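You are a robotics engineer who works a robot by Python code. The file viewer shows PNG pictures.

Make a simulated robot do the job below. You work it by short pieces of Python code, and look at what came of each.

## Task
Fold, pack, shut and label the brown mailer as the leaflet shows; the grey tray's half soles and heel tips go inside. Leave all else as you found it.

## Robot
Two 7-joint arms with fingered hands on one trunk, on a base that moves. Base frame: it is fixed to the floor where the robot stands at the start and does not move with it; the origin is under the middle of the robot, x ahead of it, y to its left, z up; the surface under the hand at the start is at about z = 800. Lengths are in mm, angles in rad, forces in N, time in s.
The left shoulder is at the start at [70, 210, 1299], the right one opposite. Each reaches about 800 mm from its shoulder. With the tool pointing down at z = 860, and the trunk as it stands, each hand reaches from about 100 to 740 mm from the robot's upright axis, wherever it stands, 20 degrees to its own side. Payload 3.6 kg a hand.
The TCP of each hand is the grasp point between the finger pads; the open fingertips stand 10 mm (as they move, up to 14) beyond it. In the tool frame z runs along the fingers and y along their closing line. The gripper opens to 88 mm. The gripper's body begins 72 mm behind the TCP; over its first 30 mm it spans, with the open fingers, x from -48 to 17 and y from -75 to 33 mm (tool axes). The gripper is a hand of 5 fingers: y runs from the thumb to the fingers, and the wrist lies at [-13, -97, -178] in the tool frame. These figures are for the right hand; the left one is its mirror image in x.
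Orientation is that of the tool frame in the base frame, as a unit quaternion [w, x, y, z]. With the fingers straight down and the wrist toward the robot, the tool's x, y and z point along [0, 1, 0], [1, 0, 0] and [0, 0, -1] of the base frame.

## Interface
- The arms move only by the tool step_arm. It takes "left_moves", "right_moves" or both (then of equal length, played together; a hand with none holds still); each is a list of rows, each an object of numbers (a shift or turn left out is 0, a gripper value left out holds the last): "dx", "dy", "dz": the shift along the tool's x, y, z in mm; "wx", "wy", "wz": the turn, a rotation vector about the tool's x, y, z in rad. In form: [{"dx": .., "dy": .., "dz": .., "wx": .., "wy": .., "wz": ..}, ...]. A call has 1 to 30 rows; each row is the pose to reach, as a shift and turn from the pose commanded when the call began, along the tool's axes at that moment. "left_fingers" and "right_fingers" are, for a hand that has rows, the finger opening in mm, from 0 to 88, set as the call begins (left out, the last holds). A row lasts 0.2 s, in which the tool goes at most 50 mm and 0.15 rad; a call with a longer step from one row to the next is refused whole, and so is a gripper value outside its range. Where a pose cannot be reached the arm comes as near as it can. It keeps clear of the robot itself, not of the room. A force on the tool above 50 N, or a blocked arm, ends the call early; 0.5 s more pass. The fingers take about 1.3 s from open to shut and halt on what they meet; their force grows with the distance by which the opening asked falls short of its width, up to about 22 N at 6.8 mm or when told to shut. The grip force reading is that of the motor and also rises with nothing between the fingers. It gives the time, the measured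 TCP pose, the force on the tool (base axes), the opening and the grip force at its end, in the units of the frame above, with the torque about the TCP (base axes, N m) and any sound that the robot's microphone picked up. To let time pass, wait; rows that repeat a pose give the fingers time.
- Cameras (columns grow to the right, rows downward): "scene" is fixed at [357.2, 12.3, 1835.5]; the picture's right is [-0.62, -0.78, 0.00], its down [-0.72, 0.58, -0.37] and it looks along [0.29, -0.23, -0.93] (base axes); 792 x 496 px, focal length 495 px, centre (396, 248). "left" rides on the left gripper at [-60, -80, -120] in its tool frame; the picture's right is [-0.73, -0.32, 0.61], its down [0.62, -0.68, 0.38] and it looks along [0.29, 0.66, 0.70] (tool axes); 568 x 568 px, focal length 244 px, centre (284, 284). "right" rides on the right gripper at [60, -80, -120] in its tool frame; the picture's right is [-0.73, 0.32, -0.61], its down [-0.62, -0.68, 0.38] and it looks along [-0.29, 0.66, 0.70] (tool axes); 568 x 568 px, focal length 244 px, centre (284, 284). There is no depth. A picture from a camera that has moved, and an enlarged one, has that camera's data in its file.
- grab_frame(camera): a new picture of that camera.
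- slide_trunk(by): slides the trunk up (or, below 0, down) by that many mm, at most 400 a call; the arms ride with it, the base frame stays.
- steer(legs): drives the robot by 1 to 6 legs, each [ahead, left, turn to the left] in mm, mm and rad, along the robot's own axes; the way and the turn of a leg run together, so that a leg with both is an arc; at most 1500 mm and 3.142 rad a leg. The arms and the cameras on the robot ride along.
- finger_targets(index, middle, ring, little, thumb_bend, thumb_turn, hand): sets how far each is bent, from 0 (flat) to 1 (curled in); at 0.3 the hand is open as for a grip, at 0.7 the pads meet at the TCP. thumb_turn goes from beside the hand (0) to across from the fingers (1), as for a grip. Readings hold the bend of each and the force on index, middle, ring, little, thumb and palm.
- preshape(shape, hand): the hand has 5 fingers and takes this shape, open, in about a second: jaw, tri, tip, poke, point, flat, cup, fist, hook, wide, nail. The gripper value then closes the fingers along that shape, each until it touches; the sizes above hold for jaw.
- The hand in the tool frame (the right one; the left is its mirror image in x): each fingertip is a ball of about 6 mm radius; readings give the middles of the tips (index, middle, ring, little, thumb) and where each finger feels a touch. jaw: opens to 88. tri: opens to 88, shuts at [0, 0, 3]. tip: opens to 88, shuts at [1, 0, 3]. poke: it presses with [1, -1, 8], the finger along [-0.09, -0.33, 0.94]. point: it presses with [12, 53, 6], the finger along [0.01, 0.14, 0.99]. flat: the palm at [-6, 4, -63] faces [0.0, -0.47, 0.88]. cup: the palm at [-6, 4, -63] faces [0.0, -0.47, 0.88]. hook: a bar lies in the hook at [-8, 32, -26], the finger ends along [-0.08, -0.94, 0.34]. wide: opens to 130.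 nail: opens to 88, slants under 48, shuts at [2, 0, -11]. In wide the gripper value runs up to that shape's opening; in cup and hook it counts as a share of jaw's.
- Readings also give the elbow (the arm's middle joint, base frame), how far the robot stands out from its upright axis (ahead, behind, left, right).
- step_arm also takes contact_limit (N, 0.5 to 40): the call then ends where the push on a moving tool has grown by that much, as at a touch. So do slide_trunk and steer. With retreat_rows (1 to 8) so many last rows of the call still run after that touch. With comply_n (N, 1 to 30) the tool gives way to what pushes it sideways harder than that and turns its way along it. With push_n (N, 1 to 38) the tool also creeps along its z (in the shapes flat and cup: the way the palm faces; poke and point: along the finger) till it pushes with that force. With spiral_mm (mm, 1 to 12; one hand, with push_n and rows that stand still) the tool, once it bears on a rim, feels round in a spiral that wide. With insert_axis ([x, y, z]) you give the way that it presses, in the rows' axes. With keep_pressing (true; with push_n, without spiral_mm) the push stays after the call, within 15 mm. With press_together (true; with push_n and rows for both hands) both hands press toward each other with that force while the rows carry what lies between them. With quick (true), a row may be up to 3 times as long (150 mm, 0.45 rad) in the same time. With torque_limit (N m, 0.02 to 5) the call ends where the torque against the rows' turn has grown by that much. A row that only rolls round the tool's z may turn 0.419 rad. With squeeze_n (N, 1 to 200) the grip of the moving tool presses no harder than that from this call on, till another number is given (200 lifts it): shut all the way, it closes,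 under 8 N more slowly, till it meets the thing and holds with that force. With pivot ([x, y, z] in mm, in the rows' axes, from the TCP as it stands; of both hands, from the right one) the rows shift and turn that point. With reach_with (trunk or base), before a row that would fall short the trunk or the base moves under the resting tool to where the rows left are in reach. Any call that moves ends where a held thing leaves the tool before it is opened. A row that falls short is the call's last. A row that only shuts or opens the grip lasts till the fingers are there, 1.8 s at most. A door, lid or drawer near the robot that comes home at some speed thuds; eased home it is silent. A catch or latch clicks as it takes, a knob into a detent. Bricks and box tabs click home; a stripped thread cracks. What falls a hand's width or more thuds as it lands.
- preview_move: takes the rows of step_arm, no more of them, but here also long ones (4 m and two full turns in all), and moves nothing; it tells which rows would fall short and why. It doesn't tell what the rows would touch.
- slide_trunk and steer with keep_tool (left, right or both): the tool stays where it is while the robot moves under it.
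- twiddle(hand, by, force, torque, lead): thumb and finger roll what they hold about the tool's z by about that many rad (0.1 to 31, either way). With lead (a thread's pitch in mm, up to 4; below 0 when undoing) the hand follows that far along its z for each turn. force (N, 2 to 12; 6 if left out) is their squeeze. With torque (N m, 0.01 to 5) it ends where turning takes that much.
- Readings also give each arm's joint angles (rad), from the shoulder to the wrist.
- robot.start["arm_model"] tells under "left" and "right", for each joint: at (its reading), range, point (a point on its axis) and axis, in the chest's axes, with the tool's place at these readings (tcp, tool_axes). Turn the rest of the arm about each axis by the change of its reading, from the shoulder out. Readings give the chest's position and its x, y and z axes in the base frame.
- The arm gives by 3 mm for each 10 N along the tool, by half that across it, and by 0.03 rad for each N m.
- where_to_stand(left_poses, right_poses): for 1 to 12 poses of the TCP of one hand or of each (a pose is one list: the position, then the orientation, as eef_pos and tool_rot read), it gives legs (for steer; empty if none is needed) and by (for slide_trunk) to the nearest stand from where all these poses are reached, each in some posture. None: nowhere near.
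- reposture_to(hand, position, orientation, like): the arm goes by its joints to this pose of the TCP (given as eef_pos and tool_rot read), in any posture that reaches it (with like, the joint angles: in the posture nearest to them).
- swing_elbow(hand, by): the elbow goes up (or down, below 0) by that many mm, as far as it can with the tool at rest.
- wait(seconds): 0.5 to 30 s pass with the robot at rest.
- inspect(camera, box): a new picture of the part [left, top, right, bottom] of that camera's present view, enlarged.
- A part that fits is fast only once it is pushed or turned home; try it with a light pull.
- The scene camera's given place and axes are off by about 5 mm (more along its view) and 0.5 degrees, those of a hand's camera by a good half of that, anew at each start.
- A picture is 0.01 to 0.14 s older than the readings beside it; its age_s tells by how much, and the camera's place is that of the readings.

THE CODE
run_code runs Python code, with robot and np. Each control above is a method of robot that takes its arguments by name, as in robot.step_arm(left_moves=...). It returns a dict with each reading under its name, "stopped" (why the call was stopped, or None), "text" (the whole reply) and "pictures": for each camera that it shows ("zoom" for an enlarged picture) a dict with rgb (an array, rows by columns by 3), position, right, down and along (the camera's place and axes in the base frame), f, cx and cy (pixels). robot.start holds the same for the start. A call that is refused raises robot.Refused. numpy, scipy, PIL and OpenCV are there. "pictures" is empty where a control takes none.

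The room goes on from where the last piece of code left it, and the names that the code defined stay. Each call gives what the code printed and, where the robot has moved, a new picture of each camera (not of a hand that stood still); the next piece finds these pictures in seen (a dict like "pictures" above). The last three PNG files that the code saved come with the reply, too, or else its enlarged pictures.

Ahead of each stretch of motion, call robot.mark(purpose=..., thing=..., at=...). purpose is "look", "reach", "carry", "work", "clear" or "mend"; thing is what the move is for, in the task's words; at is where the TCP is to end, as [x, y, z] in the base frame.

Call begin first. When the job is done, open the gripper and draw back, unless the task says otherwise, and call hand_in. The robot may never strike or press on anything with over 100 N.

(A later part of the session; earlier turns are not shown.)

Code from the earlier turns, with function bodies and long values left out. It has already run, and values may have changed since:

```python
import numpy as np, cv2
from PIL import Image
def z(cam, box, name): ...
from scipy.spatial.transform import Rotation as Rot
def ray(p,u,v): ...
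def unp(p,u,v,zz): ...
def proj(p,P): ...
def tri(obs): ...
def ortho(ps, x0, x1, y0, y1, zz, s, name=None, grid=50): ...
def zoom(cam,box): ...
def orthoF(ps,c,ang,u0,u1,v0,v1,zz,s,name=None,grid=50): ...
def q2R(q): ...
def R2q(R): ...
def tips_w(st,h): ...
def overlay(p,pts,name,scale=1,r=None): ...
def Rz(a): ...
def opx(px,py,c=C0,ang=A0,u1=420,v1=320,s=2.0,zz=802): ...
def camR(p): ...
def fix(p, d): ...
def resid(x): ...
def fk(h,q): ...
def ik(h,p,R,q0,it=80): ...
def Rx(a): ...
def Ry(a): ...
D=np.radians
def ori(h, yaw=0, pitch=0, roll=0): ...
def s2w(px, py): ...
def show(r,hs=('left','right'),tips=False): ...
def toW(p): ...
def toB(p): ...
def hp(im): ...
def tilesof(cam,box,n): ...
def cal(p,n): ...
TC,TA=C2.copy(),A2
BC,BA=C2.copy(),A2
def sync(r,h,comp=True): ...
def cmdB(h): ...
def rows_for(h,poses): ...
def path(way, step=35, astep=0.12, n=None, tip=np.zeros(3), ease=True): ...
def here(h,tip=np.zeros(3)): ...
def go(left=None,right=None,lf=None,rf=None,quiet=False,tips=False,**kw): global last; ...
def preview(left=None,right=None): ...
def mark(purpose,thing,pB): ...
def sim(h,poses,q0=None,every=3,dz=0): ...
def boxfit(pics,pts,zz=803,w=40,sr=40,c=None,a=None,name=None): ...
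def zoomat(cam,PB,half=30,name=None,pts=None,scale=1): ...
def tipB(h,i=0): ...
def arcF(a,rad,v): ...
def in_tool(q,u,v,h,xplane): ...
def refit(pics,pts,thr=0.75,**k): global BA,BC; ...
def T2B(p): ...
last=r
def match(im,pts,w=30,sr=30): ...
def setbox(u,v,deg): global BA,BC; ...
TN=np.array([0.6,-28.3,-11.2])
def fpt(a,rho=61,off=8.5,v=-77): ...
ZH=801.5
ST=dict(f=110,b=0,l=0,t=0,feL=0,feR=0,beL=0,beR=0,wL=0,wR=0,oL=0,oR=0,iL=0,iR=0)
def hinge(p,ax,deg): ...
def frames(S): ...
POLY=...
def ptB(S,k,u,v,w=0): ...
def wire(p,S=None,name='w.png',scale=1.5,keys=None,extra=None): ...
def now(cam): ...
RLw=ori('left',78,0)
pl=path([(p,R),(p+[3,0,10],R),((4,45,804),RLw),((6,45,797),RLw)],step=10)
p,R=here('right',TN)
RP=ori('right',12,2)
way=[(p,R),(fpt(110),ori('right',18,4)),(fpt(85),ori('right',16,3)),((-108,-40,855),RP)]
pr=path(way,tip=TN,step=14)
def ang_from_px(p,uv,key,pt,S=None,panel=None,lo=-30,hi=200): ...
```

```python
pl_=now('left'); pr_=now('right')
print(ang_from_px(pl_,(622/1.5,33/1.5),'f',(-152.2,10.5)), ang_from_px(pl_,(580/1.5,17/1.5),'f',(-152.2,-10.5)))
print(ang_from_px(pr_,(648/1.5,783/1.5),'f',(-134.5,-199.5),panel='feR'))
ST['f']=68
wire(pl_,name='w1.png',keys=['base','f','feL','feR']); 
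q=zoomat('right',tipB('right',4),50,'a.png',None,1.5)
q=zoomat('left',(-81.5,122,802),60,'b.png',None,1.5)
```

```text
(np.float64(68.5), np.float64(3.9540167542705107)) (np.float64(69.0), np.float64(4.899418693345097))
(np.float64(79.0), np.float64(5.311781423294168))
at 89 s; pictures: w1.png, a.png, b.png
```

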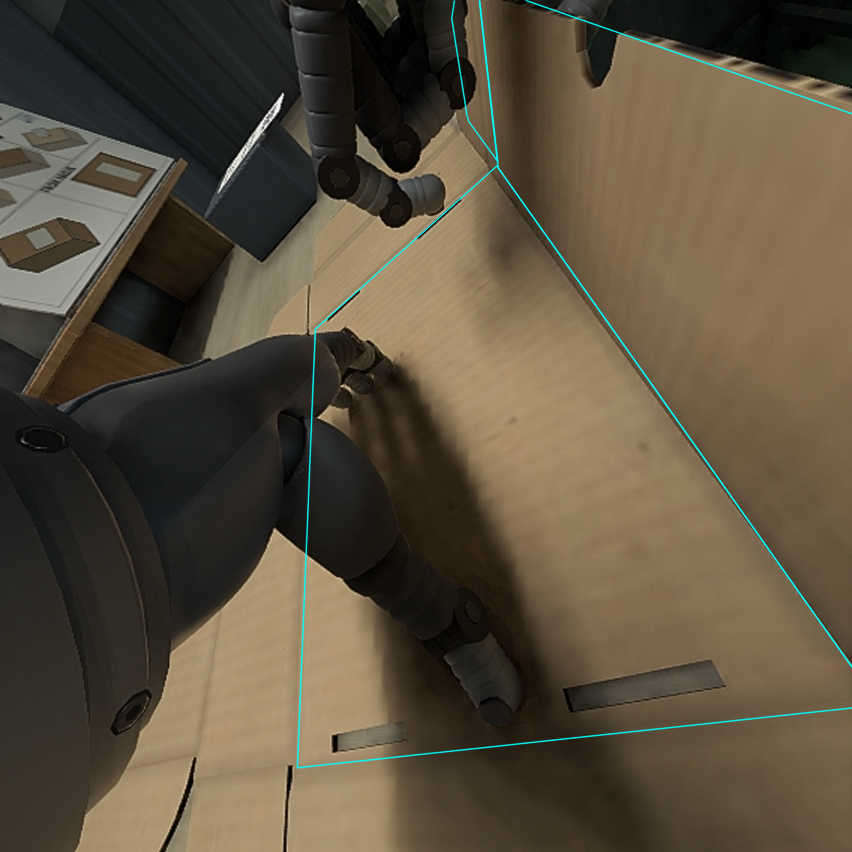

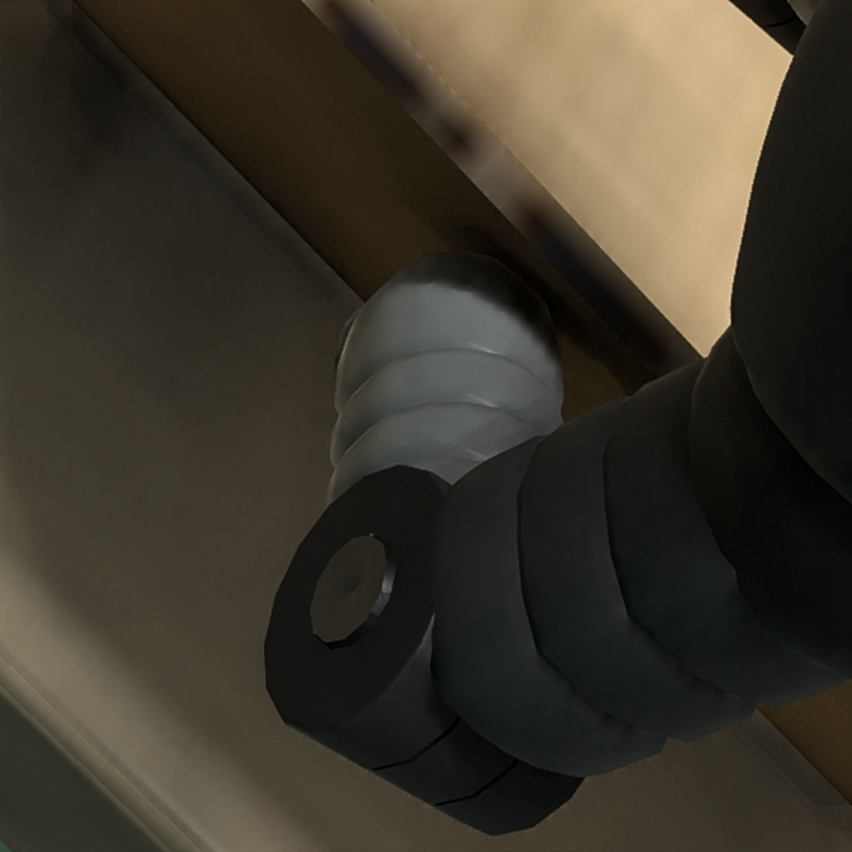

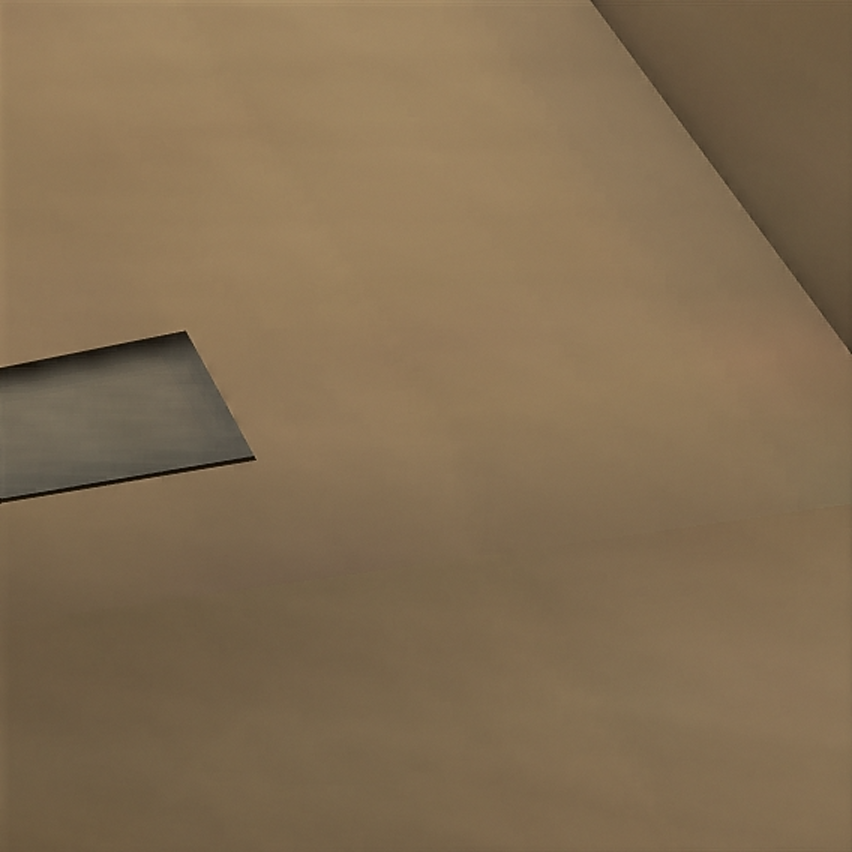

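```python
def oriF(h,yaw,slope,roll):
    # flat fingers point at 'yaw' (inward>0), 'slope' below level; roll>0 supinates about the fingers, <0 turns the back of the hand toward the thumb's side
    s=1 if h=='right' else -1
    df=np.array([0,0.882,0.471])
    return ori(h,yaw,28.1-slope)@Rot.from_rotvec(df*s*D(roll)).as_matrix()
def bpt(a,rho,v,off=8):
    a=D(a); return np.array([81.5+rho*np.cos(a)+off*np.sin(a),v,801.5+rho*np.sin(a)-off*np.cos(a)])
IL=np.array([-10.1,82.5,-22.1])
R=oriF('left',90,15,-80); print('palm normal',(R@[0,-.47,.88]).round(2),'fingers',(R@[0,.88,.47]).round(2))
way=[((170,200,830),oriF('left',85,15,0)),((170,95,812),oriF('left',85,15,0)),(bpt(30,85,95),oriF('left',92,15,-20)),(bpt(60,70,95),oriF('left',98,15,-48)),(bpt(95,58,95),oriF('left',100,15,-70)),(bpt(130,55,95),oriF('left',98,20,-85))]
pl=path([here('left',IL)]+way,tip=IL)
for dz in (0,-80):
    print('dz',dz); sim('left',pl,dz=dz,every=3)
```

```text
palm normal [ 0.98  0.04 -0.17] fingers [ 0.   -0.96 -0.26]
dz 0
0 [ 0.39  0.58 -0.97  1.56  1.17 -0.84 -0.85] 0.0 0.0 elb [-198.  368. 1056.] wr [ 17. 190. 971.]
3 [ 0.53  0.66 -0.94  1.22  1.66 -0.92 -1.38] 0.0 0.0 elb [-172.  390. 1087.] wr [ 82. 305. 967.]
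6 [ 0.73  0.49 -0.87  0.59  1.84 -1.18 -1.85] 0.0 0.0 elb [-113.  346. 1103.] wr [138. 379. 957.]
7 [ 0.9   0.3  -0.78  0.08  1.8  -1.31 -2.13] 6.9 0.0 elb [ -67.  294. 1132.] wr [148. 390. 957.]
8 [ 0.91  0.31 -0.75  0.08  1.78 -1.34 -2.14] 21.1 0.01 elb [ -66.  297. 1133.] wr [148. 394. 959.]
9 [ 0.91  0.31 -0.73  0.08  1.77 -1.36 -2.16] 31.2 0.01 elb [ -66.  298. 1134.] wr [148. 395. 960.]
10 [ 0.91  0.31 -0.71  0.08  1.76 -1.37 -2.17] 34.7 0.01 elb [ -66.  296. 1134.] wr [148. 392. 959.]
11 [ 0.9   0.25 -0.7   0.08  1.74 -1.32 -2.15] 29.0 0.01 elb [ -65.  280. 1129.] wr [152. 361. 949.]
12 [ 0.88  0.18 -0.69  0.08  1.73 -1.25 -2.12] 24.4 0.01 elb [ -64.  258. 1124.] wr [155. 318. 938.]
13 [ 0.88  0.14 -0.68  0.08  1.71 -1.22 -2.11] 23.6 0.01 elb [ -63.  248. 1122.] wr [155. 298. 934.]
14 [ 0.89  0.14 -0.66  0.08  1.7  -1.21 -2.22] 20.7 0.01 elb [ -62.  248. 1124.] wr [158. 298. 938.]
15 [ 0.9   0.15 -0.64  0.08  1.69 -1.22 -2.33] 13.3 0.0 elb [ -60.  250. 1128.] wr [163. 300. 944.]
16 [ 0.89  0.16 -0.61  0.13  1.67 -1.21 -2.4 ] 3.3 0.0 elb [ -61.  256. 1127.] wr [168. 303. 950.]
18 [ 0.93  0.14 -0.57  0.03  1.7  -1.24 -2.68] 7.7 0.02 elb [ -53.  251. 1138.] wr [168. 307. 954.]
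19 [ 0.93  0.15 -0.55  0.03  1.71 -1.26 -2.8 ] 14.4 0.03 elb [ -53.  253. 1138.] wr [167. 310. 954.]
20 [ 0.93  0.15 -0.53  0.03  1.73 -1.28 -2.92] 20.9 0.04 elb [ -54.  255. 1137.] wr [165. 314. 952.]
21 [ 0.93  0.15 -0.35  0.03  1.57 -1.3  -3.  ] 26.7 0.06 elb [ -53.  259. 1140.] wr [166. 314. 954.]
22 [ 0.95  0.15 -0.37  0.03  1.56 -1.32 -3.  ] 34.5 0.13 elb [ -50.  257. 1145.] wr [174. 310. 964.]
23 [ 0.97  0.14 -0.38  0.03  1.56 -1.33 -3.  ] 45.0 0.2 elb [ -46.  254. 1150.] wr [181. 306. 973.]
24 [ 0.99  0.13 -0.39  0.03  1.57 -1.35 -3.  ] 56.5 0.28 elb [ -43.  252. 1155.] wr [188. 301. 982.]
25 [ 1.01  0.13 -0.55  0.03  1.71 -1.36 -3.  ] 68.1 0.36 elb [ -41.  246. 1158.] wr [193. 297. 990.]
26 [ 1.02  0.12 -0.56  0.03  1.7  -1.37 -3.  ] 81.2 0.43 elb [ -39.  244. 1162.] wr [199. 292. 999.]
27 [ 1.04  0.11 -0.58  0.03  1.69 -1.36 -3.  ] 95.6 0.49 elb [ -37.  239. 1166.] wr [ 204.  284. 1006.]
28 [ 1.05  0.09 -0.6   0.03  1.68 -1.34 -3.  ] 109.5 0.55 elb [ -35.  234. 1168.] wr [ 208.  275. 1011.]
29 [ 1.06  0.07 -0.63  0.03  1.67 -1.32 -3.  ] 122.9 0.61 elb [ -34.  228. 1170.] wr [ 211.  265. 1015.]
dz -80
0 [ 0.49  0.7  -1.    1.81  1.16 -0.94 -0.62] 0.0 0.0 elb [-184.  399. 1006.] wr [ 17. 190. 971.]
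3 [ 0.65  0.83 -1.03  1.5   1.69 -0.92 -1.15] 0.0 0.0 elb [-169.  431. 1050.] wr [ 82. 305. 967.]
6 [ 0.77  0.74 -1.    1.05  1.92 -1.13 -1.55] 0.0 0.0 elb [-136.  409. 1055.] wr [138. 379. 957.]
9 [ 0.9   0.56 -1.    0.58  2.01 -1.32 -1.84] 0.1 0.0 elb [ -92.  363. 1062.] wr [172. 409. 944.]
12 [ 0.83  0.48 -0.97  0.73  1.92 -1.18 -1.7 ] 0.0 0.0 elb [ -95.  341. 1040.] wr [174. 327. 927.]
15 [ 0.8   0.48 -0.93  0.85  1.87 -1.13 -1.84] 0.0 0.0 elb [-100.  343. 1036.] wr [174. 305. 938.]
18 [ 0.74  0.56 -0.86  1.05  1.85 -1.08 -2.05] 0.0 0.0 elb [-118.  364. 1032.] wr [159. 304. 960.]
21 [ 0.61  0.61 -0.73  1.25  1.82 -1.05 -2.3 ] 0.0 0.0 elb [-147.  379. 1017.] wr [132. 306. 969.]
24 [ 0.43  0.6  -0.53  1.41  1.79 -1.05 -2.57] 0.0 0.0 elb [-185.  381.  992.] wr [ 98. 310. 963.]
27 [ 0.25  0.58 -0.38  1.57  1.74 -1.04 -2.79] 0.0 0.0 elb [-225.  379.  973.] wr [ 59. 311. 959.]
29 [ 0.13  0.57 -0.3   1.67  1.7  -1.02 -2.92] 0.0 0.0 elb [-253.  377.  963.] wr [ 31. 308. 954.]
at 89 s; pictures: none, as the robot has not moved
```

```python
def simS(h,poses,dz=0,du=0,q0=None):
    q=np.array(last[h+'_joint angles']) if q0 is None else q0
    Rc=np.array(last['chest axes']).T; pc=np.array(last['chest position'])+[0,0,dz]+Rz(BA)@[du,0,0]
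    E=[];Q=[]
    for p,R in poses:
        q,e1,e2,pts=ik(h,Rc.T@(toW(p)-pc),Rc.T@Rz(BA)@R,q,40); E.append((e1,e2));Q.append(q)
    E=np.array(E);Q=np.array(Q)
    print(h,'dz',dz,'du',du,'err',E.max(0).round(2),'min',Q.min(0).round(2),'max',Q.max(0).round(2))
    return q
NP=np.array([1,0,-11.])
pr=path([here('right',NP),((-101,-35,852),ori('right',14,20)),((-95,-35,925),ori('right',14,20))],tip=NP)
way=[((165,180,835),oriF('left',80,15,0)),((165,100,812),oriF('left',85,15,0)),(bpt(30,80,95),oriF('left',90,15,-15)),(bpt(60,68,95),oriF('left',95,15,-35)),(bpt(95,58,95),oriF('left',98,15,-50)),(bpt(130,55,95),oriF('left',98,20,-55))]
pl=path([here('left',IL)]+way,tip=IL)
for dz in(-40,-70,-100):
    for du in (0,25):
        simS('left',pl,dz,du); simS('right',pr,dz,du)
```

```text
left dz -40 du 0 err [0.05 0.  ] min [ 0.31  0.31 -1.    0.46  1.15 -1.22 -2.41] max [ 0.81  0.76 -0.62  1.7   1.91 -0.85 -0.73]
right dz -40 du 0 err [0.02 0.  ] min [-0.48  0.39 -0.97  2.24 -0.83 -1.29  0.69] max [-0.16  0.5  -0.8   2.47 -0.44 -0.91  0.98]
left dz -40 du 25 err [0.02 0.  ] min [ 0.23  0.45 -0.99  0.78  1.1  -1.16 -2.38] max [ 0.7   0.81 -0.59  1.79  1.92 -0.83 -0.68]
right dz -40 du 25 err [0.03 0.  ] min [-0.53  0.43 -0.94  2.25 -0.92 -1.25  0.77] max [-0.29  0.51 -0.85  2.49 -0.52 -0.92  1.05]
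left dz -70 du 0 err [0.02 0.  ] min [ 0.34  0.44 -1.03  0.73  1.16 -1.19 -2.31] max [ 0.8   0.82 -0.64  1.79  1.95 -0.87 -0.65]
right dz -70 du 0 err [11.41  0.01] min [-0.51  0.3  -0.84  2.34 -0.77 -1.28  0.58] max [-0.35  0.43 -0.73  2.51 -0.45 -0.93  0.83]
left dz -70 du 25 err [0.02 0.  ] min [ 0.26  0.54 -1.01  0.95  1.1  -1.14 -2.28] max [ 0.71  0.87 -0.62  1.88  1.94 -0.84 -0.6 ]
right dz -70 du 25 err [16.44  0.02] min [-0.56  0.34 -0.93  2.36 -0.88 -1.25  0.62] max [-0.44  0.48 -0.77  2.51 -0.52 -0.95  0.92]
left dz -100 du 0 err [0.02 0.  ] min [ 0.39  0.53 -1.06  0.9   1.17 -1.17 -2.23] max [ 0.81  0.87 -0.67  1.87  1.98 -0.89 -0.57]
right dz -100 du 0 err [31.64  0.04] min [-0.56  0.13 -0.94  2.44 -0.75 -1.29  0.34] max [-0.34  0.37 -0.65  2.51 -0.45 -0.97  0.69]
left dz -100 du 25 err [0.02 0.  ] min [ 0.31  0.61 -1.04  1.08  1.12 -1.13 -2.2 ] max [ 0.74  0.93 -0.64  1.96  1.96 -0.85 -0.52]
right dz -100 du 25 err [36.22  0.05] min [-0.61  0.18 -1.03  2.45 -0.89 -1.26  0.39] max [-0.39  0.43 -0.71  2.51 -0.53 -0.99  0.79]
at 89 s; pictures: none, as the robot has not moved
```

```python
sync(last,'left')
RP=ori('right',10,20)
pr=path([here('right',NP),((-101,-35,852.5),RP)],tip=NP,step=10)
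p,R=here('left',IL)
pl=path([(p,R),(p+[5,10,40],R),((110,150,875),oriF('left',80,20,0)),((150,215,850),oriF('left',80,15,0))],tip=IL)
pr=path([here('right',NP),((-101,-35,852.5),RP)],tip=NP,n=len(pl))
preview(pl,pr)
mark('reach','brown mailer, front wall',pr[-1][0])
go(pl,pr,rf=30,quiet=True)
r=robot.preshape(shape='flat',hand='left'); last=r
r=go(right=[here('right')]*3,rf=0,squeeze_n=14,tips=True)
print(r['left_fingertips'],r['left_bend'],r['right_fingertips'])
```

```text
every row is in reach
left fingertips at the last pose, as now bent (base frame): [[715.0, 165.0, 832.0], [729.0, 163.0, 832.0], [743.0, 163.0, 834.0], [759.0, 170.0, 850.0], [727.0, 303.0, 805.0]]
right fingertips at the last pose, as now bent (base frame): [[434.0, -33.0, 860.0], [394.0, -38.0, 878.0], [388.0, -52.0, 883.0], [385.0, -62.0, 888.0], [380.0, -31.0, 842.0]]
t=95.9 stopped=None
 left: pB=[147.9 292.4 806.9] fB=[-0.3  0.   0. ] w=0.2 ff=[0.0, 0.1, 0.0, 0.1, 0.0, 0.0] q=[ 0.77  0.46 -0.63  0.39  1.72 -1.32 -1.97]
   tipsB=[(150.2, 216.6, 842.8), (172.4, 211.0, 839.8), (186.9, 221.6, 841.6), (203.1, 245.5, 847.9), (120.6, 249.5, 856.1)]
 right: pB=[-96.7 -34.5 841.3] fB=[ 0.8 -0.9  2.3] w=0.0 ff=[13.2, 0.0, 0.0, 0.0, 11.3, 0.0] q=[-0.05  0.6  -1.32  2.08 -0.9  -1.21  1.44]
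   tipsB=[(-96.6, -30.9, 851.6), (-113.8, -44.5, 883.1), (-116.4, -59.0, 888.2), (-117.2, -67.7, 892.2), (-110.1, -34.4, 849.3)]
  left_mean force: [-0.03, -0.08, 0.16]
  right_mean force: [0.09, -0.02, 0.45]
  right_touch: [[7.2, -0.3, -5.0], None, None, None, [1.9, -5.1, -12.5]]
  right joints allow a turn about the tool's z of: [1.047, -4.538]
[[-10.9, 80.6, -20.6], [10.1, 89.2, -16.1], [26.2, 81.7, -19.6], [46.1, 62.5, -30.0], [-34.7, 46.5, -40.5]] [0.0, 0.0, 0.0, 0.0, 0.7, 0.0] [[3.4, 4.2, -9.4], [-7.1, -3.0, -45.6], [-21.0, -6.1, -52.1], [-29.4, -6.9, -56.6], [2.4, -9.6, -12.1]]
at 96 s; pictures: scene, right, left
```

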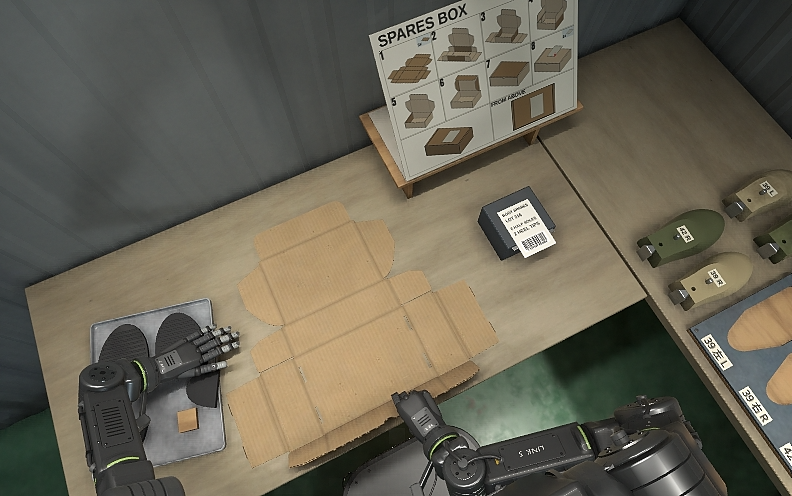

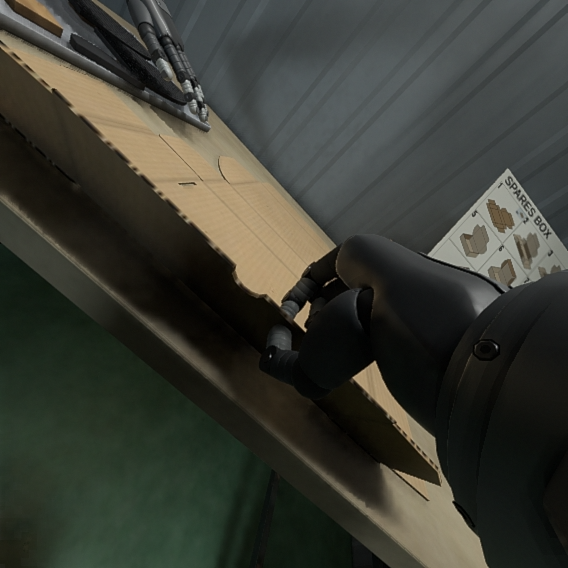

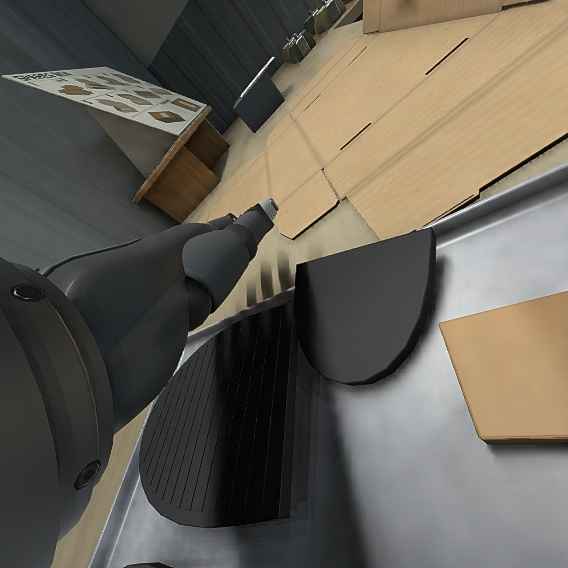

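```python
tt=[now('scene')]+[cal(zoom('scene',[x,y,x+160,y+100]),'scene') for x,y in ((75,285),(75,375))]
orthoF(tt,TC,TA,-140,300,180,590,818,2.6,'f_tray.png')
q=zoomat('right',T2B((60,300,815)),90,'a.png',None,1.6)
z1=cal(zoom('left',[270,200,480,410]),'left'); Image.fromarray(z1['rgb']).save('b.png')
```

```text
at 96 s; pictures: f_tray.png, a.png, b.png
```

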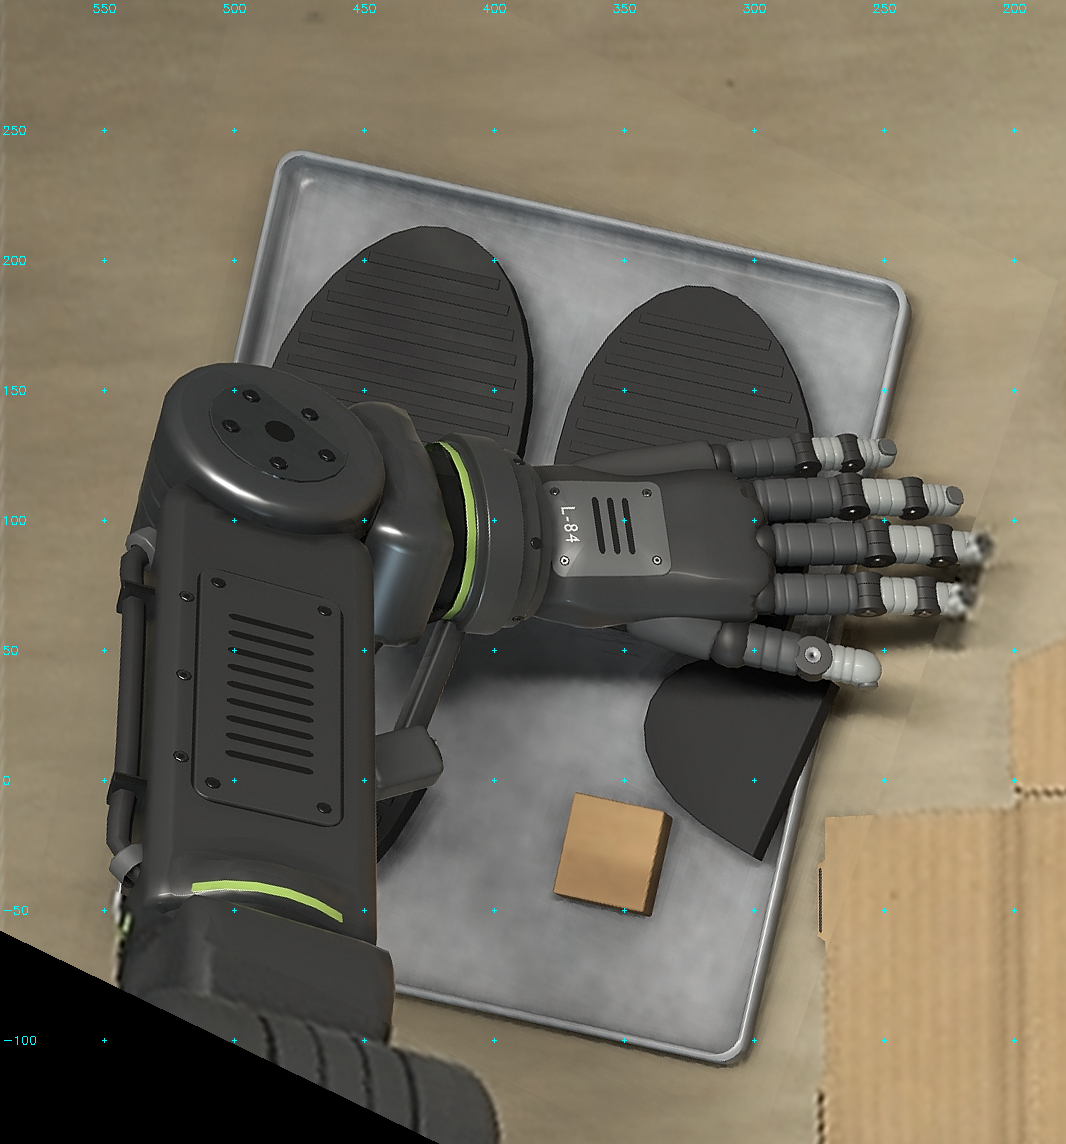

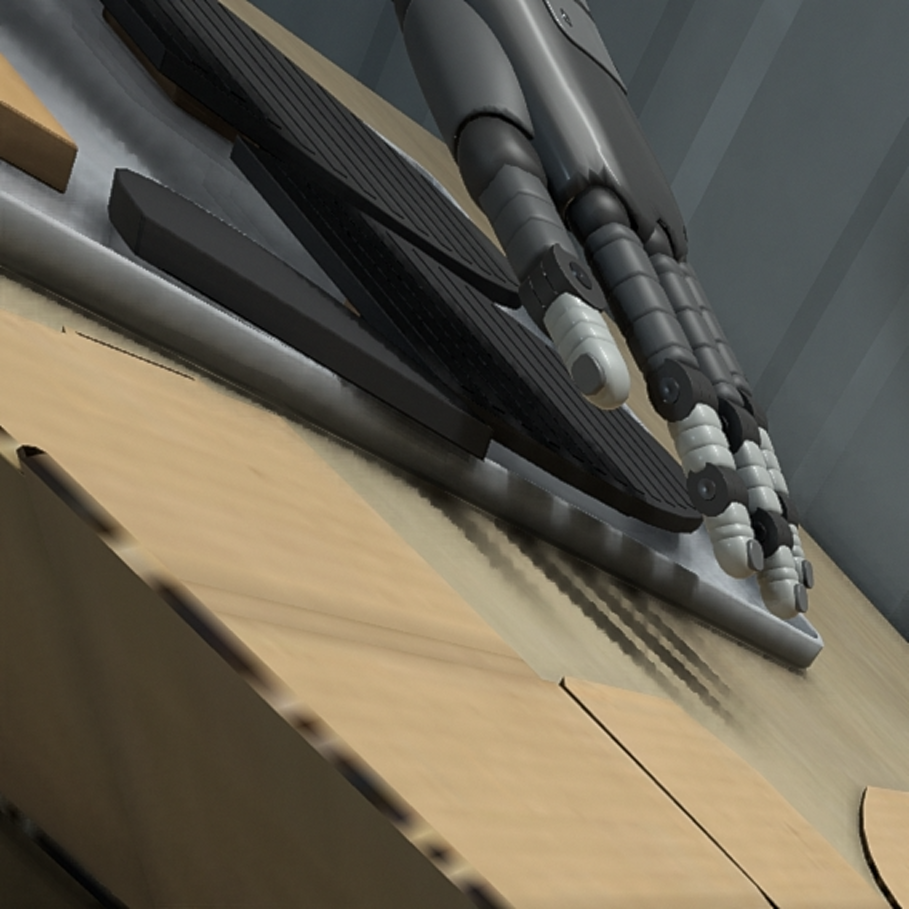

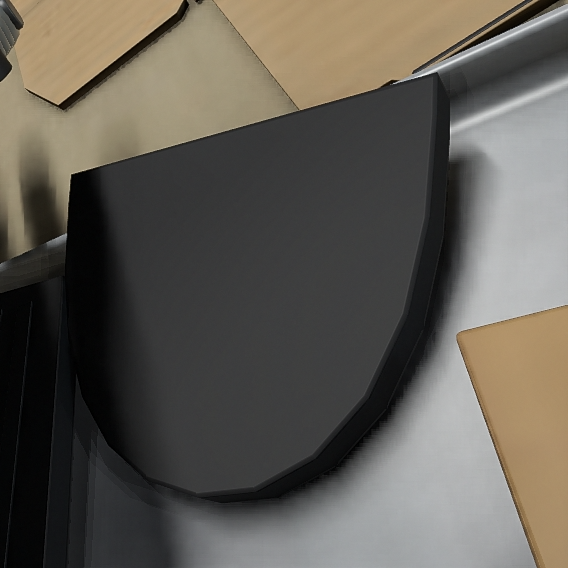

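```python
import matplotlib.path as mpath
def hand_spheres(h,tips=None):
    s=1 if h=='right' else -1
    T=np.array(last[h+'_fingertips'] if tips is None else tips,float)*[s,1,1]
    M=np.array([[8,12,-57],[-9,14,-56],[-26,10,-58],[-41,4,-60.]]); L=[78,85,81,67]; out=[]
    for i,nm in enumerate(['index','middle','ring','little']):
        d=T[i]-M[i]; n=np.linalg.norm(d); e=np.array([0,d[2],-d[1]])/np.hypot(d[1],d[2]); bul=0.42*np.sqrt(max(L[i]**2-n**2,0))
        out.append((nm+' tip',T[i],6.3))
        for a,k in((0.8,0.65),(0.55,1),(0.28,0.6),(0,0)): out.append((nm,M[i]+a*d+e*bul*k,7.5 if a else 10))
    B0=np.array([5,-30,-80.]); d=T[4]-B0; n=np.linalg.norm(d); out.append(('thumb tip',T[4],7))
    e=np.array([d[0]*0.3,-1.,0]); e-=d*(e@d)/n**2; e/=np.linalg.norm(e)+1e-9; bul=0.4*np.sqrt(max(92**2-n**2,0))
    for a,k,r_ in((0.8,0.7,8),(0.55,1,9),(0.3,0.7,12),(0,0,15)): out.append(('thumb',B0+a*d+e*bul*k,r_))
    for x in(3,-14,-32):
        for y,z_ in((-2,-70),(-18,-86),(-34,-102)): out.append(('palm',np.array([x,y,z_]),16))
    ax=np.array([0,0.6035,0.7973]); e2=np.cross(ax,[1,0,0])
    for k in range(8):
        a=k*np.pi/4; out.append(('flange',np.array([-13,-55,-122])+25*(np.cos(a)*np.array([1,0,0])+np.sin(a)*e2),14))
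    out+=[('wrist',np.array([-13,-78,-152]),42),('wrist',np.array([-13,-97,-178]),50),('cam',np.array([60,-80,-120]),14),('cam',np.array([64,-90,-132]),17),('cam',np.array([35,-75,-135]),10)]
    return [o[0] for o in out],np.array([o[1] for o in out])*[s,1,1],np.array([o[2] for o in out])
OBS={'table':([(-213,-1500),(-213,575),(392,575),(392,-1500)],800),
     'tray':([(244,482),(196,238),(-112,305),(-60,545)],832),
     'dispenser':([(-50,-360),(150,-360),(150,-505),(-50,-505)],895),
     'stand':([(215,-232),(400,-232),(400,-700),(215,-700)],1250)}
def poly_d(P2,poly):
    poly=np.array(poly,float); d=np.full(len(P2),1e9)
    for i in range(len(poly)):
        a=poly[i];b=poly[(i+1)%len(poly)]; t=np.clip((P2-a)@(b-a)/((b-a)@(b-a)),0,1); d=np.minimum(d,np.linalg.norm(P2-a-np.outer(t,b-a),axis=1))
    return np.where(mpath.Path(poly).contains_points(P2),0,d)
def check(h,poses,states=None,tips=None,other=None,thr=12,skip=()):
    nm,C,Rr=hand_spheres(h,tips); res={}
    oh='left' if h=='right' else 'right'; on,OC,OR=hand_spheres(oh)
    for k,(p,R) in enumerate(poses):
        X=p+C@R.T
        XT=(np.array([toW(x) for x in X])-np.r_[TC,0])@Rz(TA)
        def put(o,d):
            i=np.argmin(d)
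            if o not in res or d[i]<res[o][0]: res[o]=(round(float(d[i]),1),k,nm[i])
        for o,(poly,zt) in OBS.items():
            dh=poly_d(XT[:,:2],poly); dv=XT[:,2]-zt
            put(o,np.where(dh>0,np.hypot(dh,np.maximum(dv,0)),dv)-Rr)
        S=ST if states is None else (states[k] if isinstance(states,list) else states); F=frames(S)
        for key,poly in POLY.items():
            if key in skip: continue
            Y=(np.c_[X,np.ones(len(X))]@np.linalg.inv(F[key]).T)[:,:3]
            put(key,np.hypot(poly_d(Y[:,:2],poly),Y[:,2]-ZH)-1.5-Rr)
        op,oR=(cmdB(oh) if other is None else other[min(k,len(other)-1)])
        O=op+OC@oR.T; put('other hand',(np.linalg.norm(X[:,None]-O[None],axis=2)-OR[None]).min(1)-Rr)
    print(h,len(poses),'rows:',{o:v for o,v in res.items() if v[0]<thr})
ST['f']=69
check('left',[here('left')],thr=25); check('right',[here('right')],thr=25)
mark('carry','brown mailer',here('right')[0]+[-63,0,0])
r=robot.steer(legs=[[-63,0,0]]); last=r
r=robot.slide_trunk(by=-45,keep_tool='both'); last=r
for h in('left','right'): sync(r,h)
show(r); print(r['robot x, y, heading'],r['chest position'])
```

```text
Traceback (most recent call last):
  File "code51", line 2, in <module>
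    import matplotlib.path as mpath
ModuleNotFoundError: No module named 'matplotlib'
at 96 s; pictures: none, as the robot has not moved
```

```python
def hand_spheres(h,tips=None):
    s=1 if h=='right' else -1
    T=np.array(last[h+'_fingertips'] if tips is None else tips,float)*[s,1,1]
    M=np.array([[8,12,-57],[-9,14,-56],[-26,10,-58],[-41,4,-60.]]); L=[78,85,81,67]; out=[]
    for i,nm in enumerate(['index','middle','ring','little']):
        d=T[i]-M[i]; n=np.linalg.norm(d); e=np.array([0,d[2],-d[1]])/np.hypot(d[1],d[2]); bul=0.42*np.sqrt(max(L[i]**2-n**2,0))
        out.append((nm+' tip',T[i],6.3))
        for a,k in((0.8,0.65),(0.55,1),(0.28,0.6),(0,0)): out.append((nm,M[i]+a*d+e*bul*k,7.5 if a else 10))
    B0=np.array([5,-30,-80.]); d=T[4]-B0; n=np.linalg.norm(d); out.append(('thumb tip',T[4],7))
    e=np.array([d[0]*0.3,-1.,0]); e-=d*(e@d)/n**2; e/=np.linalg.norm(e)+1e-9; bul=0.4*np.sqrt(max(92**2-n**2,0))
    for a,k,r_ in((0.8,0.7,8),(0.55,1,9),(0.3,0.7,12),(0,0,15)): out.append(('thumb',B0+a*d+e*bul*k,r_))
    for x in(3,-14,-32):
        for y,z_ in((-2,-70),(-18,-86),(-34,-102)): out.append(('palm',np.array([x,y,z_]),16))
    ax=np.array([0,0.6035,0.7973]); e2=np.cross(ax,[1,0,0])
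    for k in range(8):
        a=k*np.pi/4; out.append(('flange',np.array([-13,-55,-122])+25*(np.cos(a)*np.array([1,0,0])+np.sin(a)*e2),14))
    out+=[('wrist',np.array([-13,-78,-152]),42),('wrist',np.array([-13,-97,-178]),50),('cam',np.array([60,-80,-120]),14),('cam',np.array([64,-90,-132]),17),('cam',np.array([35,-75,-135]),10)]
    return [o[0] for o in out],np.array([o[1] for o in out])*[s,1,1],np.array([o[2] for o in out])
OBS={'table':([(-213,-1500),(-213,575),(392,575),(392,-1500)],800),
     'tray':([(244,482),(196,238),(-112,305),(-60,545)],832),
     'dispenser':([(-50,-360),(150,-360),(150,-505),(-50,-505)],895),
     'stand':([(215,-232),(400,-232),(400,-700),(215,-700)],1250)}
def poly_d(P2,poly):
    poly=np.array(poly,float); d=np.full(len(P2),1e9); ins=np.zeros(len(P2),bool)
    for i in range(len(poly)):
        a=poly[i];b=poly[(i+1)%len(poly)]; t=np.clip((P2-a)@(b-a)/((b-a)@(b-a)),0,1); d=np.minimum(d,np.linalg.norm(P2-a-np.outer(t,b-a),axis=1))
        if a[1]!=b[1]: ins^=((a[1]>P2[:,1])!=(b[1]>P2[:,1]))&(P2[:,0]<(b[0]-a[0])*(P2[:,1]-a[1])/(b[1]-a[1])+a[0])
    return np.where(ins,0,d)
def check(h,poses,states=None,tips=None,other=None,thr=12,skip=(),otips=None):
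    nm,C,Rr=hand_spheres(h,tips); res={}
    oh='left' if h=='right' else 'right'; on,OC,OR=hand_spheres(oh,otips)
    for k,(p,R) in enumerate(poses):
        X=p+C@R.T
        XT=(X@Rz(BA).T+np.r_[BC-TC,0])@Rz(TA)
        def put(o,d):
            i=np.argmin(d)
            if o not in res or d[i]<res[o][0]: res[o]=(round(float(d[i]),1),k,nm[i])
        for o,(poly,zt) in OBS.items():
            dh=poly_d(XT[:,:2],poly); dv=XT[:,2]-zt
            put(o,np.where(dh>0,np.hypot(dh,np.maximum(dv,0)),dv)-Rr)
        S=ST if states is None else (states[min(k,len(states)-1)] if isinstance(states,list) else states); F=frames(S)
        for key,poly in POLY.items():
            if key in skip: continue
            Y=(np.c_[X,np.ones(len(X))]@np.linalg.inv(F[key]).T)[:,:3]
            put(key,np.hypot(poly_d(Y[:,:2],poly),Y[:,2]-ZH)-1.5-Rr)
        op,oR=(cmdB(oh) if other is None else other[min(k,len(other)-1)])
        O=op+OC@oR.T; put('other hand',(np.linalg.norm(X[:,None]-O[None],axis=2)-OR[None]).min(1)-Rr)
    print(h,len(poses),'rows:',{o:v for o,v in res.items() if v[0]<thr})
def showhand(p,h,name,scale=1.5):
    nm,C,Rr=hand_spheres(h); X=np.array(last[h+'_eef_pos'])+C@q2R(last[h+'_tool_rot']).T
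    im=cv2.resize(p['rgb'],None,fx=scale,fy=scale)
    for x,r_ in zip(X,Rr):
        uv=proj(p,x)*scale; cv2.circle(im,(int(uv[0]),int(uv[1])),int(r_*p['f']*scale/((x-p['position'])@p['along'])),(255,60,60),1)
    Image.fromarray(im).save(name)
ST['f']=69
check('left',[here('left')],thr=25); check('right',[here('right')],thr=25)
showhand(cal(zoom('scene',[70,305,250,430]),'scene'),'left','a.png')
mark('carry','brown mailer',here('right')[0]+[-63,0,0])
r=robot.steer(legs=[[-63,0,0]]); last=r
r=robot.slide_trunk(by=-45,keep_tool='both'); last=r
for h in('left','right'): sync(r,h)
show(r); print(r['robot x, y, heading'],r['chest position'])
```

```text
left 1 rows: {'tray': (17.6, 0, 'little tip')}
right 1 rows: {'f': (-4.0, 0, 'index tip')}
t=98.8 stopped=None
 left: pB=[ 84.  291.4 805.5] fB=[-0.4 -0.3  0.1] w=0.2 ff=[0.1, 0.0, 0.1, 0.0, 0.1, 0.1] q=[ 0.66  0.6  -0.62  0.79  1.72 -1.32 -1.72]
 right: pB=[-160.   -35.   843.4] fB=[-0.7  0.4  0.4] w=0.0 ff=[11.2, 0.1, 0.1, 0.0, 10.9, 0.0] q=[-0.04  0.63 -1.31  2.24 -0.85 -1.3   1.32]
  right_touch: [[4.1, -0.9, -5.6], None, None, None, [1.4, -5.0, -11.3]]
[88.2, 82.8, -0.209] [87.4, 84.8, 1256.3]
at 99 s; pictures: scene, right, left, a.png
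```

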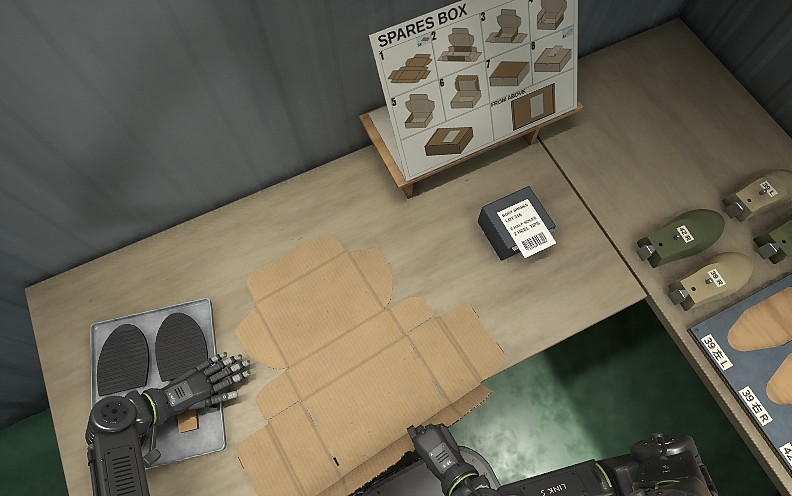

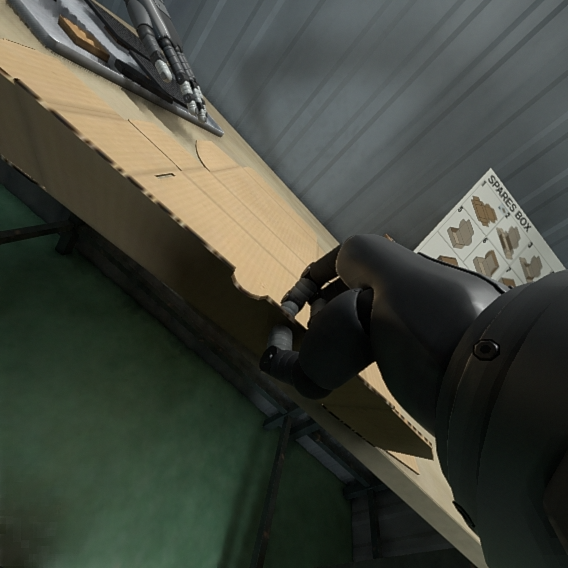

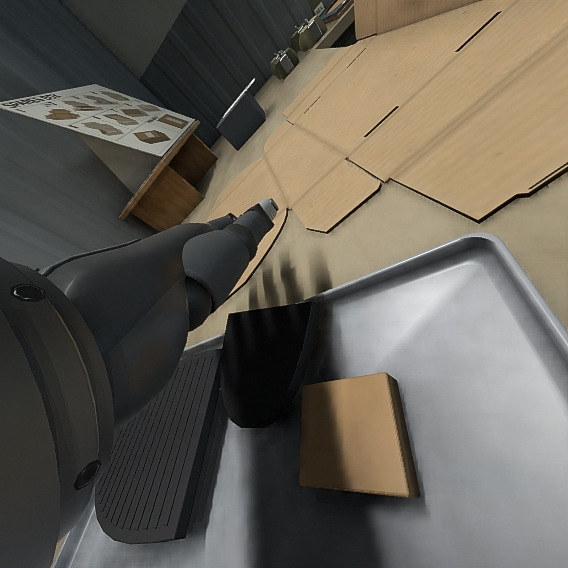

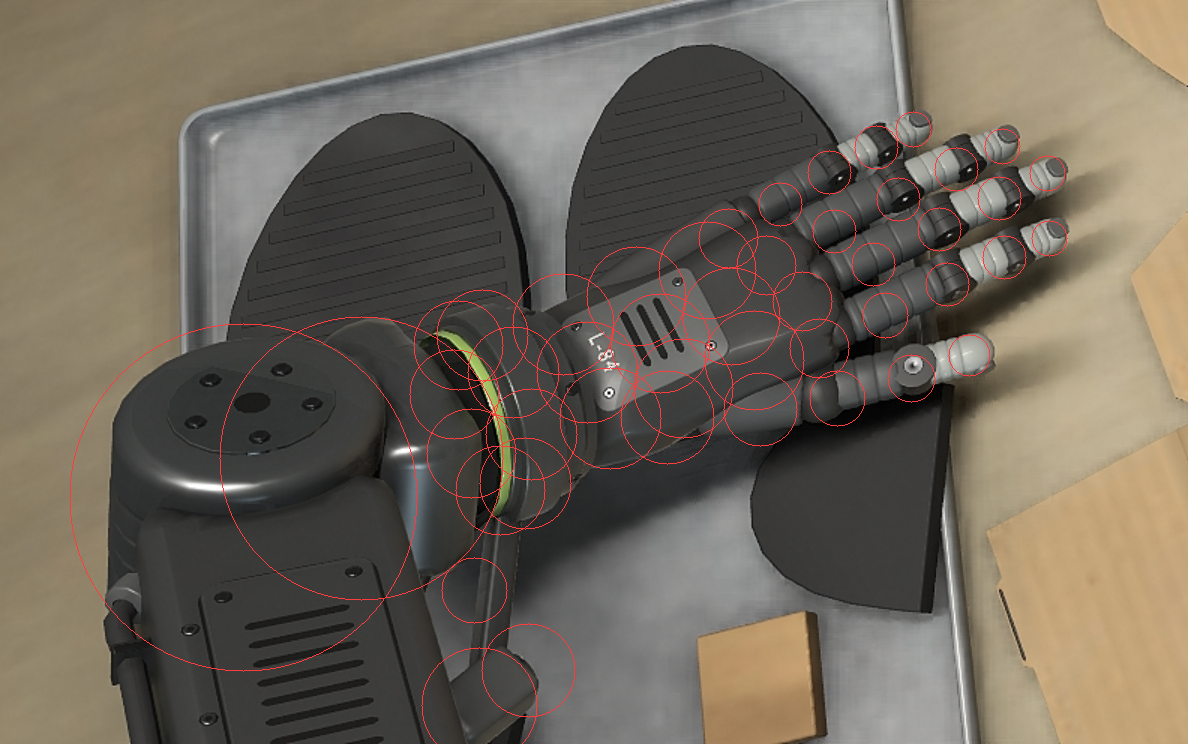

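```python
setbox(-153,5,2.5)
sc=[now('scene')]+tilesof('scene',[220,220,520,496],(2,3))
P3=[(43,-119),(-43,-119),(43,119),(153,-120),(310,-115),(310,115),(153,120),(83,197),(83,-197),(76,-272),(76,272)]
refit(sc,P3,sr=60); refit(sc,P3,name='f_scene.png')
q=zoomat('scene',tipB('left',1),28,'a.png',tips_w(last,'left'),1.5)
```

```text
[[  43.   -119.      4.     12.      0.81]
 [ -43.   -119.      4.      6.5     0.84]
 [  43.    119.    -11.5    12.      0.79]
 [ 153.   -120.      4.     20.5     0.87]
 [ 310.   -115.      3.     30.      0.81]
 [ 310.    115.    -12.     29.5     0.82]
 [ 153.    120.    -12.     20.      0.82]
 [  83.    197.    -16.     14.      0.89]
 [  83.   -197.      8.     15.5     0.88]
 [  76.   -272.     13.     14.      0.71]
 [  76.    272.     24.5   -10.5     0.56]]
shift [-4.02  9.6 ] deg 3.71 rms 0.52
box in table frame [-157.4   14.4] 6.21
[[  43.   -119.      0.5    -0.5     0.94]
 [ -43.   -119.      0.     -0.5     0.97]
 [  43.    119.      0.     -0.5     0.94]
 [ 153.   -120.      0.5    -0.5     0.96]
 [ 310.   -115.      0.5    -0.5     0.93]
 [ 310.    115.      0.     -0.5     0.96]
 [ 153.    120.      0.     -1.      0.92]
 [  83.    197.      0.     -0.5     0.97]
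 [  83.   -197.      0.5    -0.5     0.94]
 [  76.   -272.      0.     -0.5     0.82]
 [  76.    272.    -16.      0.5     0.46]]
shift [ 0.18 -0.61] deg 0.03 rms 0.19
box in table frame [-157.2   13.8] 6.24
at 99 s; pictures: f_scene.png, a.png
```

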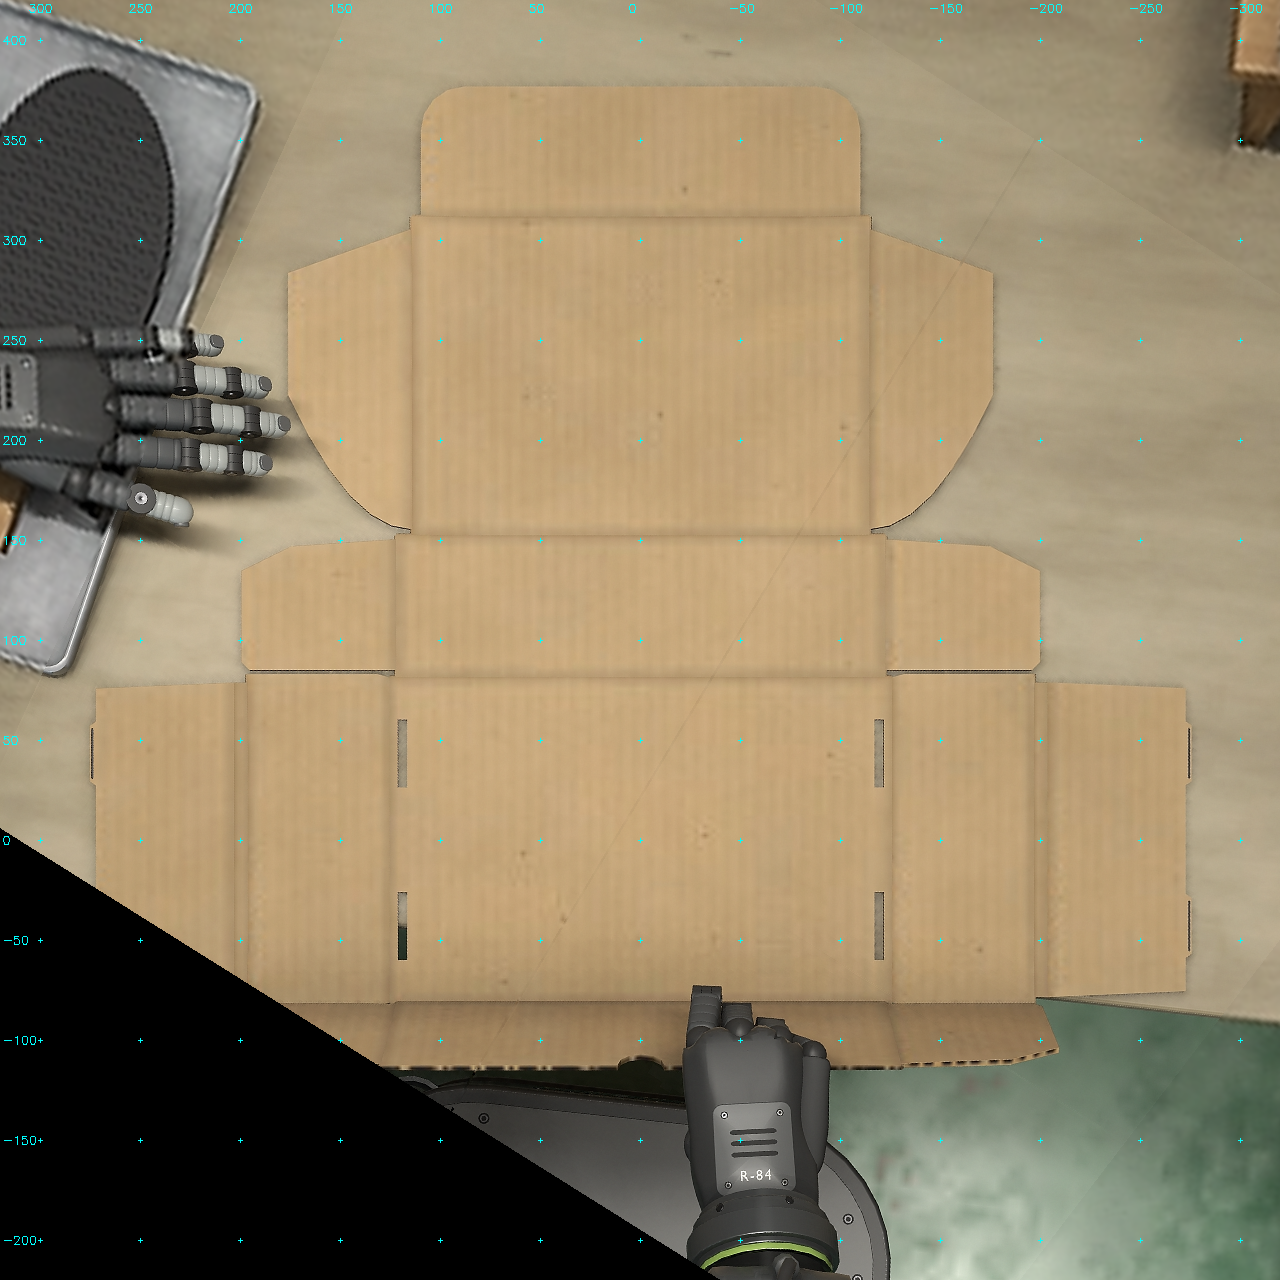

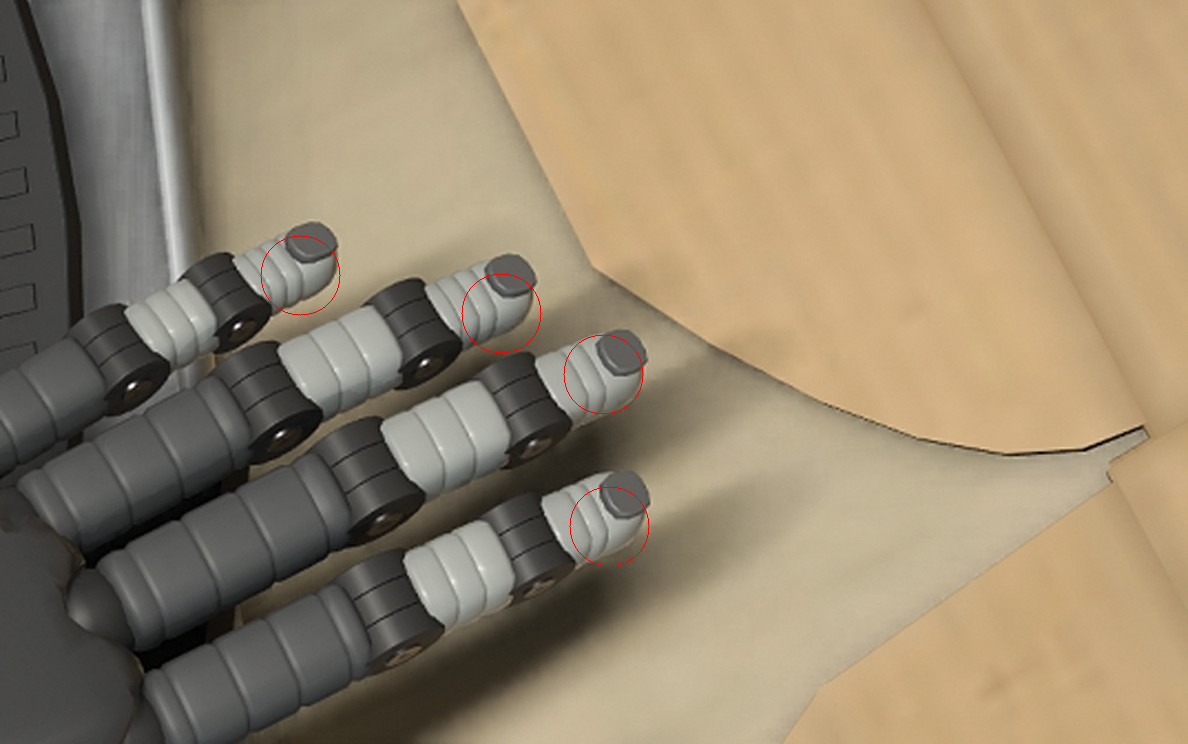

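```python
setbox(-156,8,0)
p,R=here('right',NP); print(p)
RP2=ori('right',3,24)
way=[(p,R),(p+[1,0,12],ori('right',3,21)),(p+[18,0,92],RP2)]
pr=path(way,tip=NP,step=15)
simS('right',pr); preview(right=pr)
```

```text
[-100.45   -38.618  853.721]
right dz 0 du 0 err [0.05 0.  ] min [-0.56  0.21 -0.94  2.24 -0.99 -1.08  0.71] max [-0.41  0.44 -0.8   2.47 -0.93 -1.01  1.1 ]
every row is in reach
right fingertips at the last pose, as now bent (base frame): [[365.0, -19.0, 946.0], [343.0, -27.0, 979.0], [337.0, -40.0, 984.0], [332.0, -49.0, 988.0], [353.0, -19.0, 942.0]]
at 99 s; pictures: scene
```

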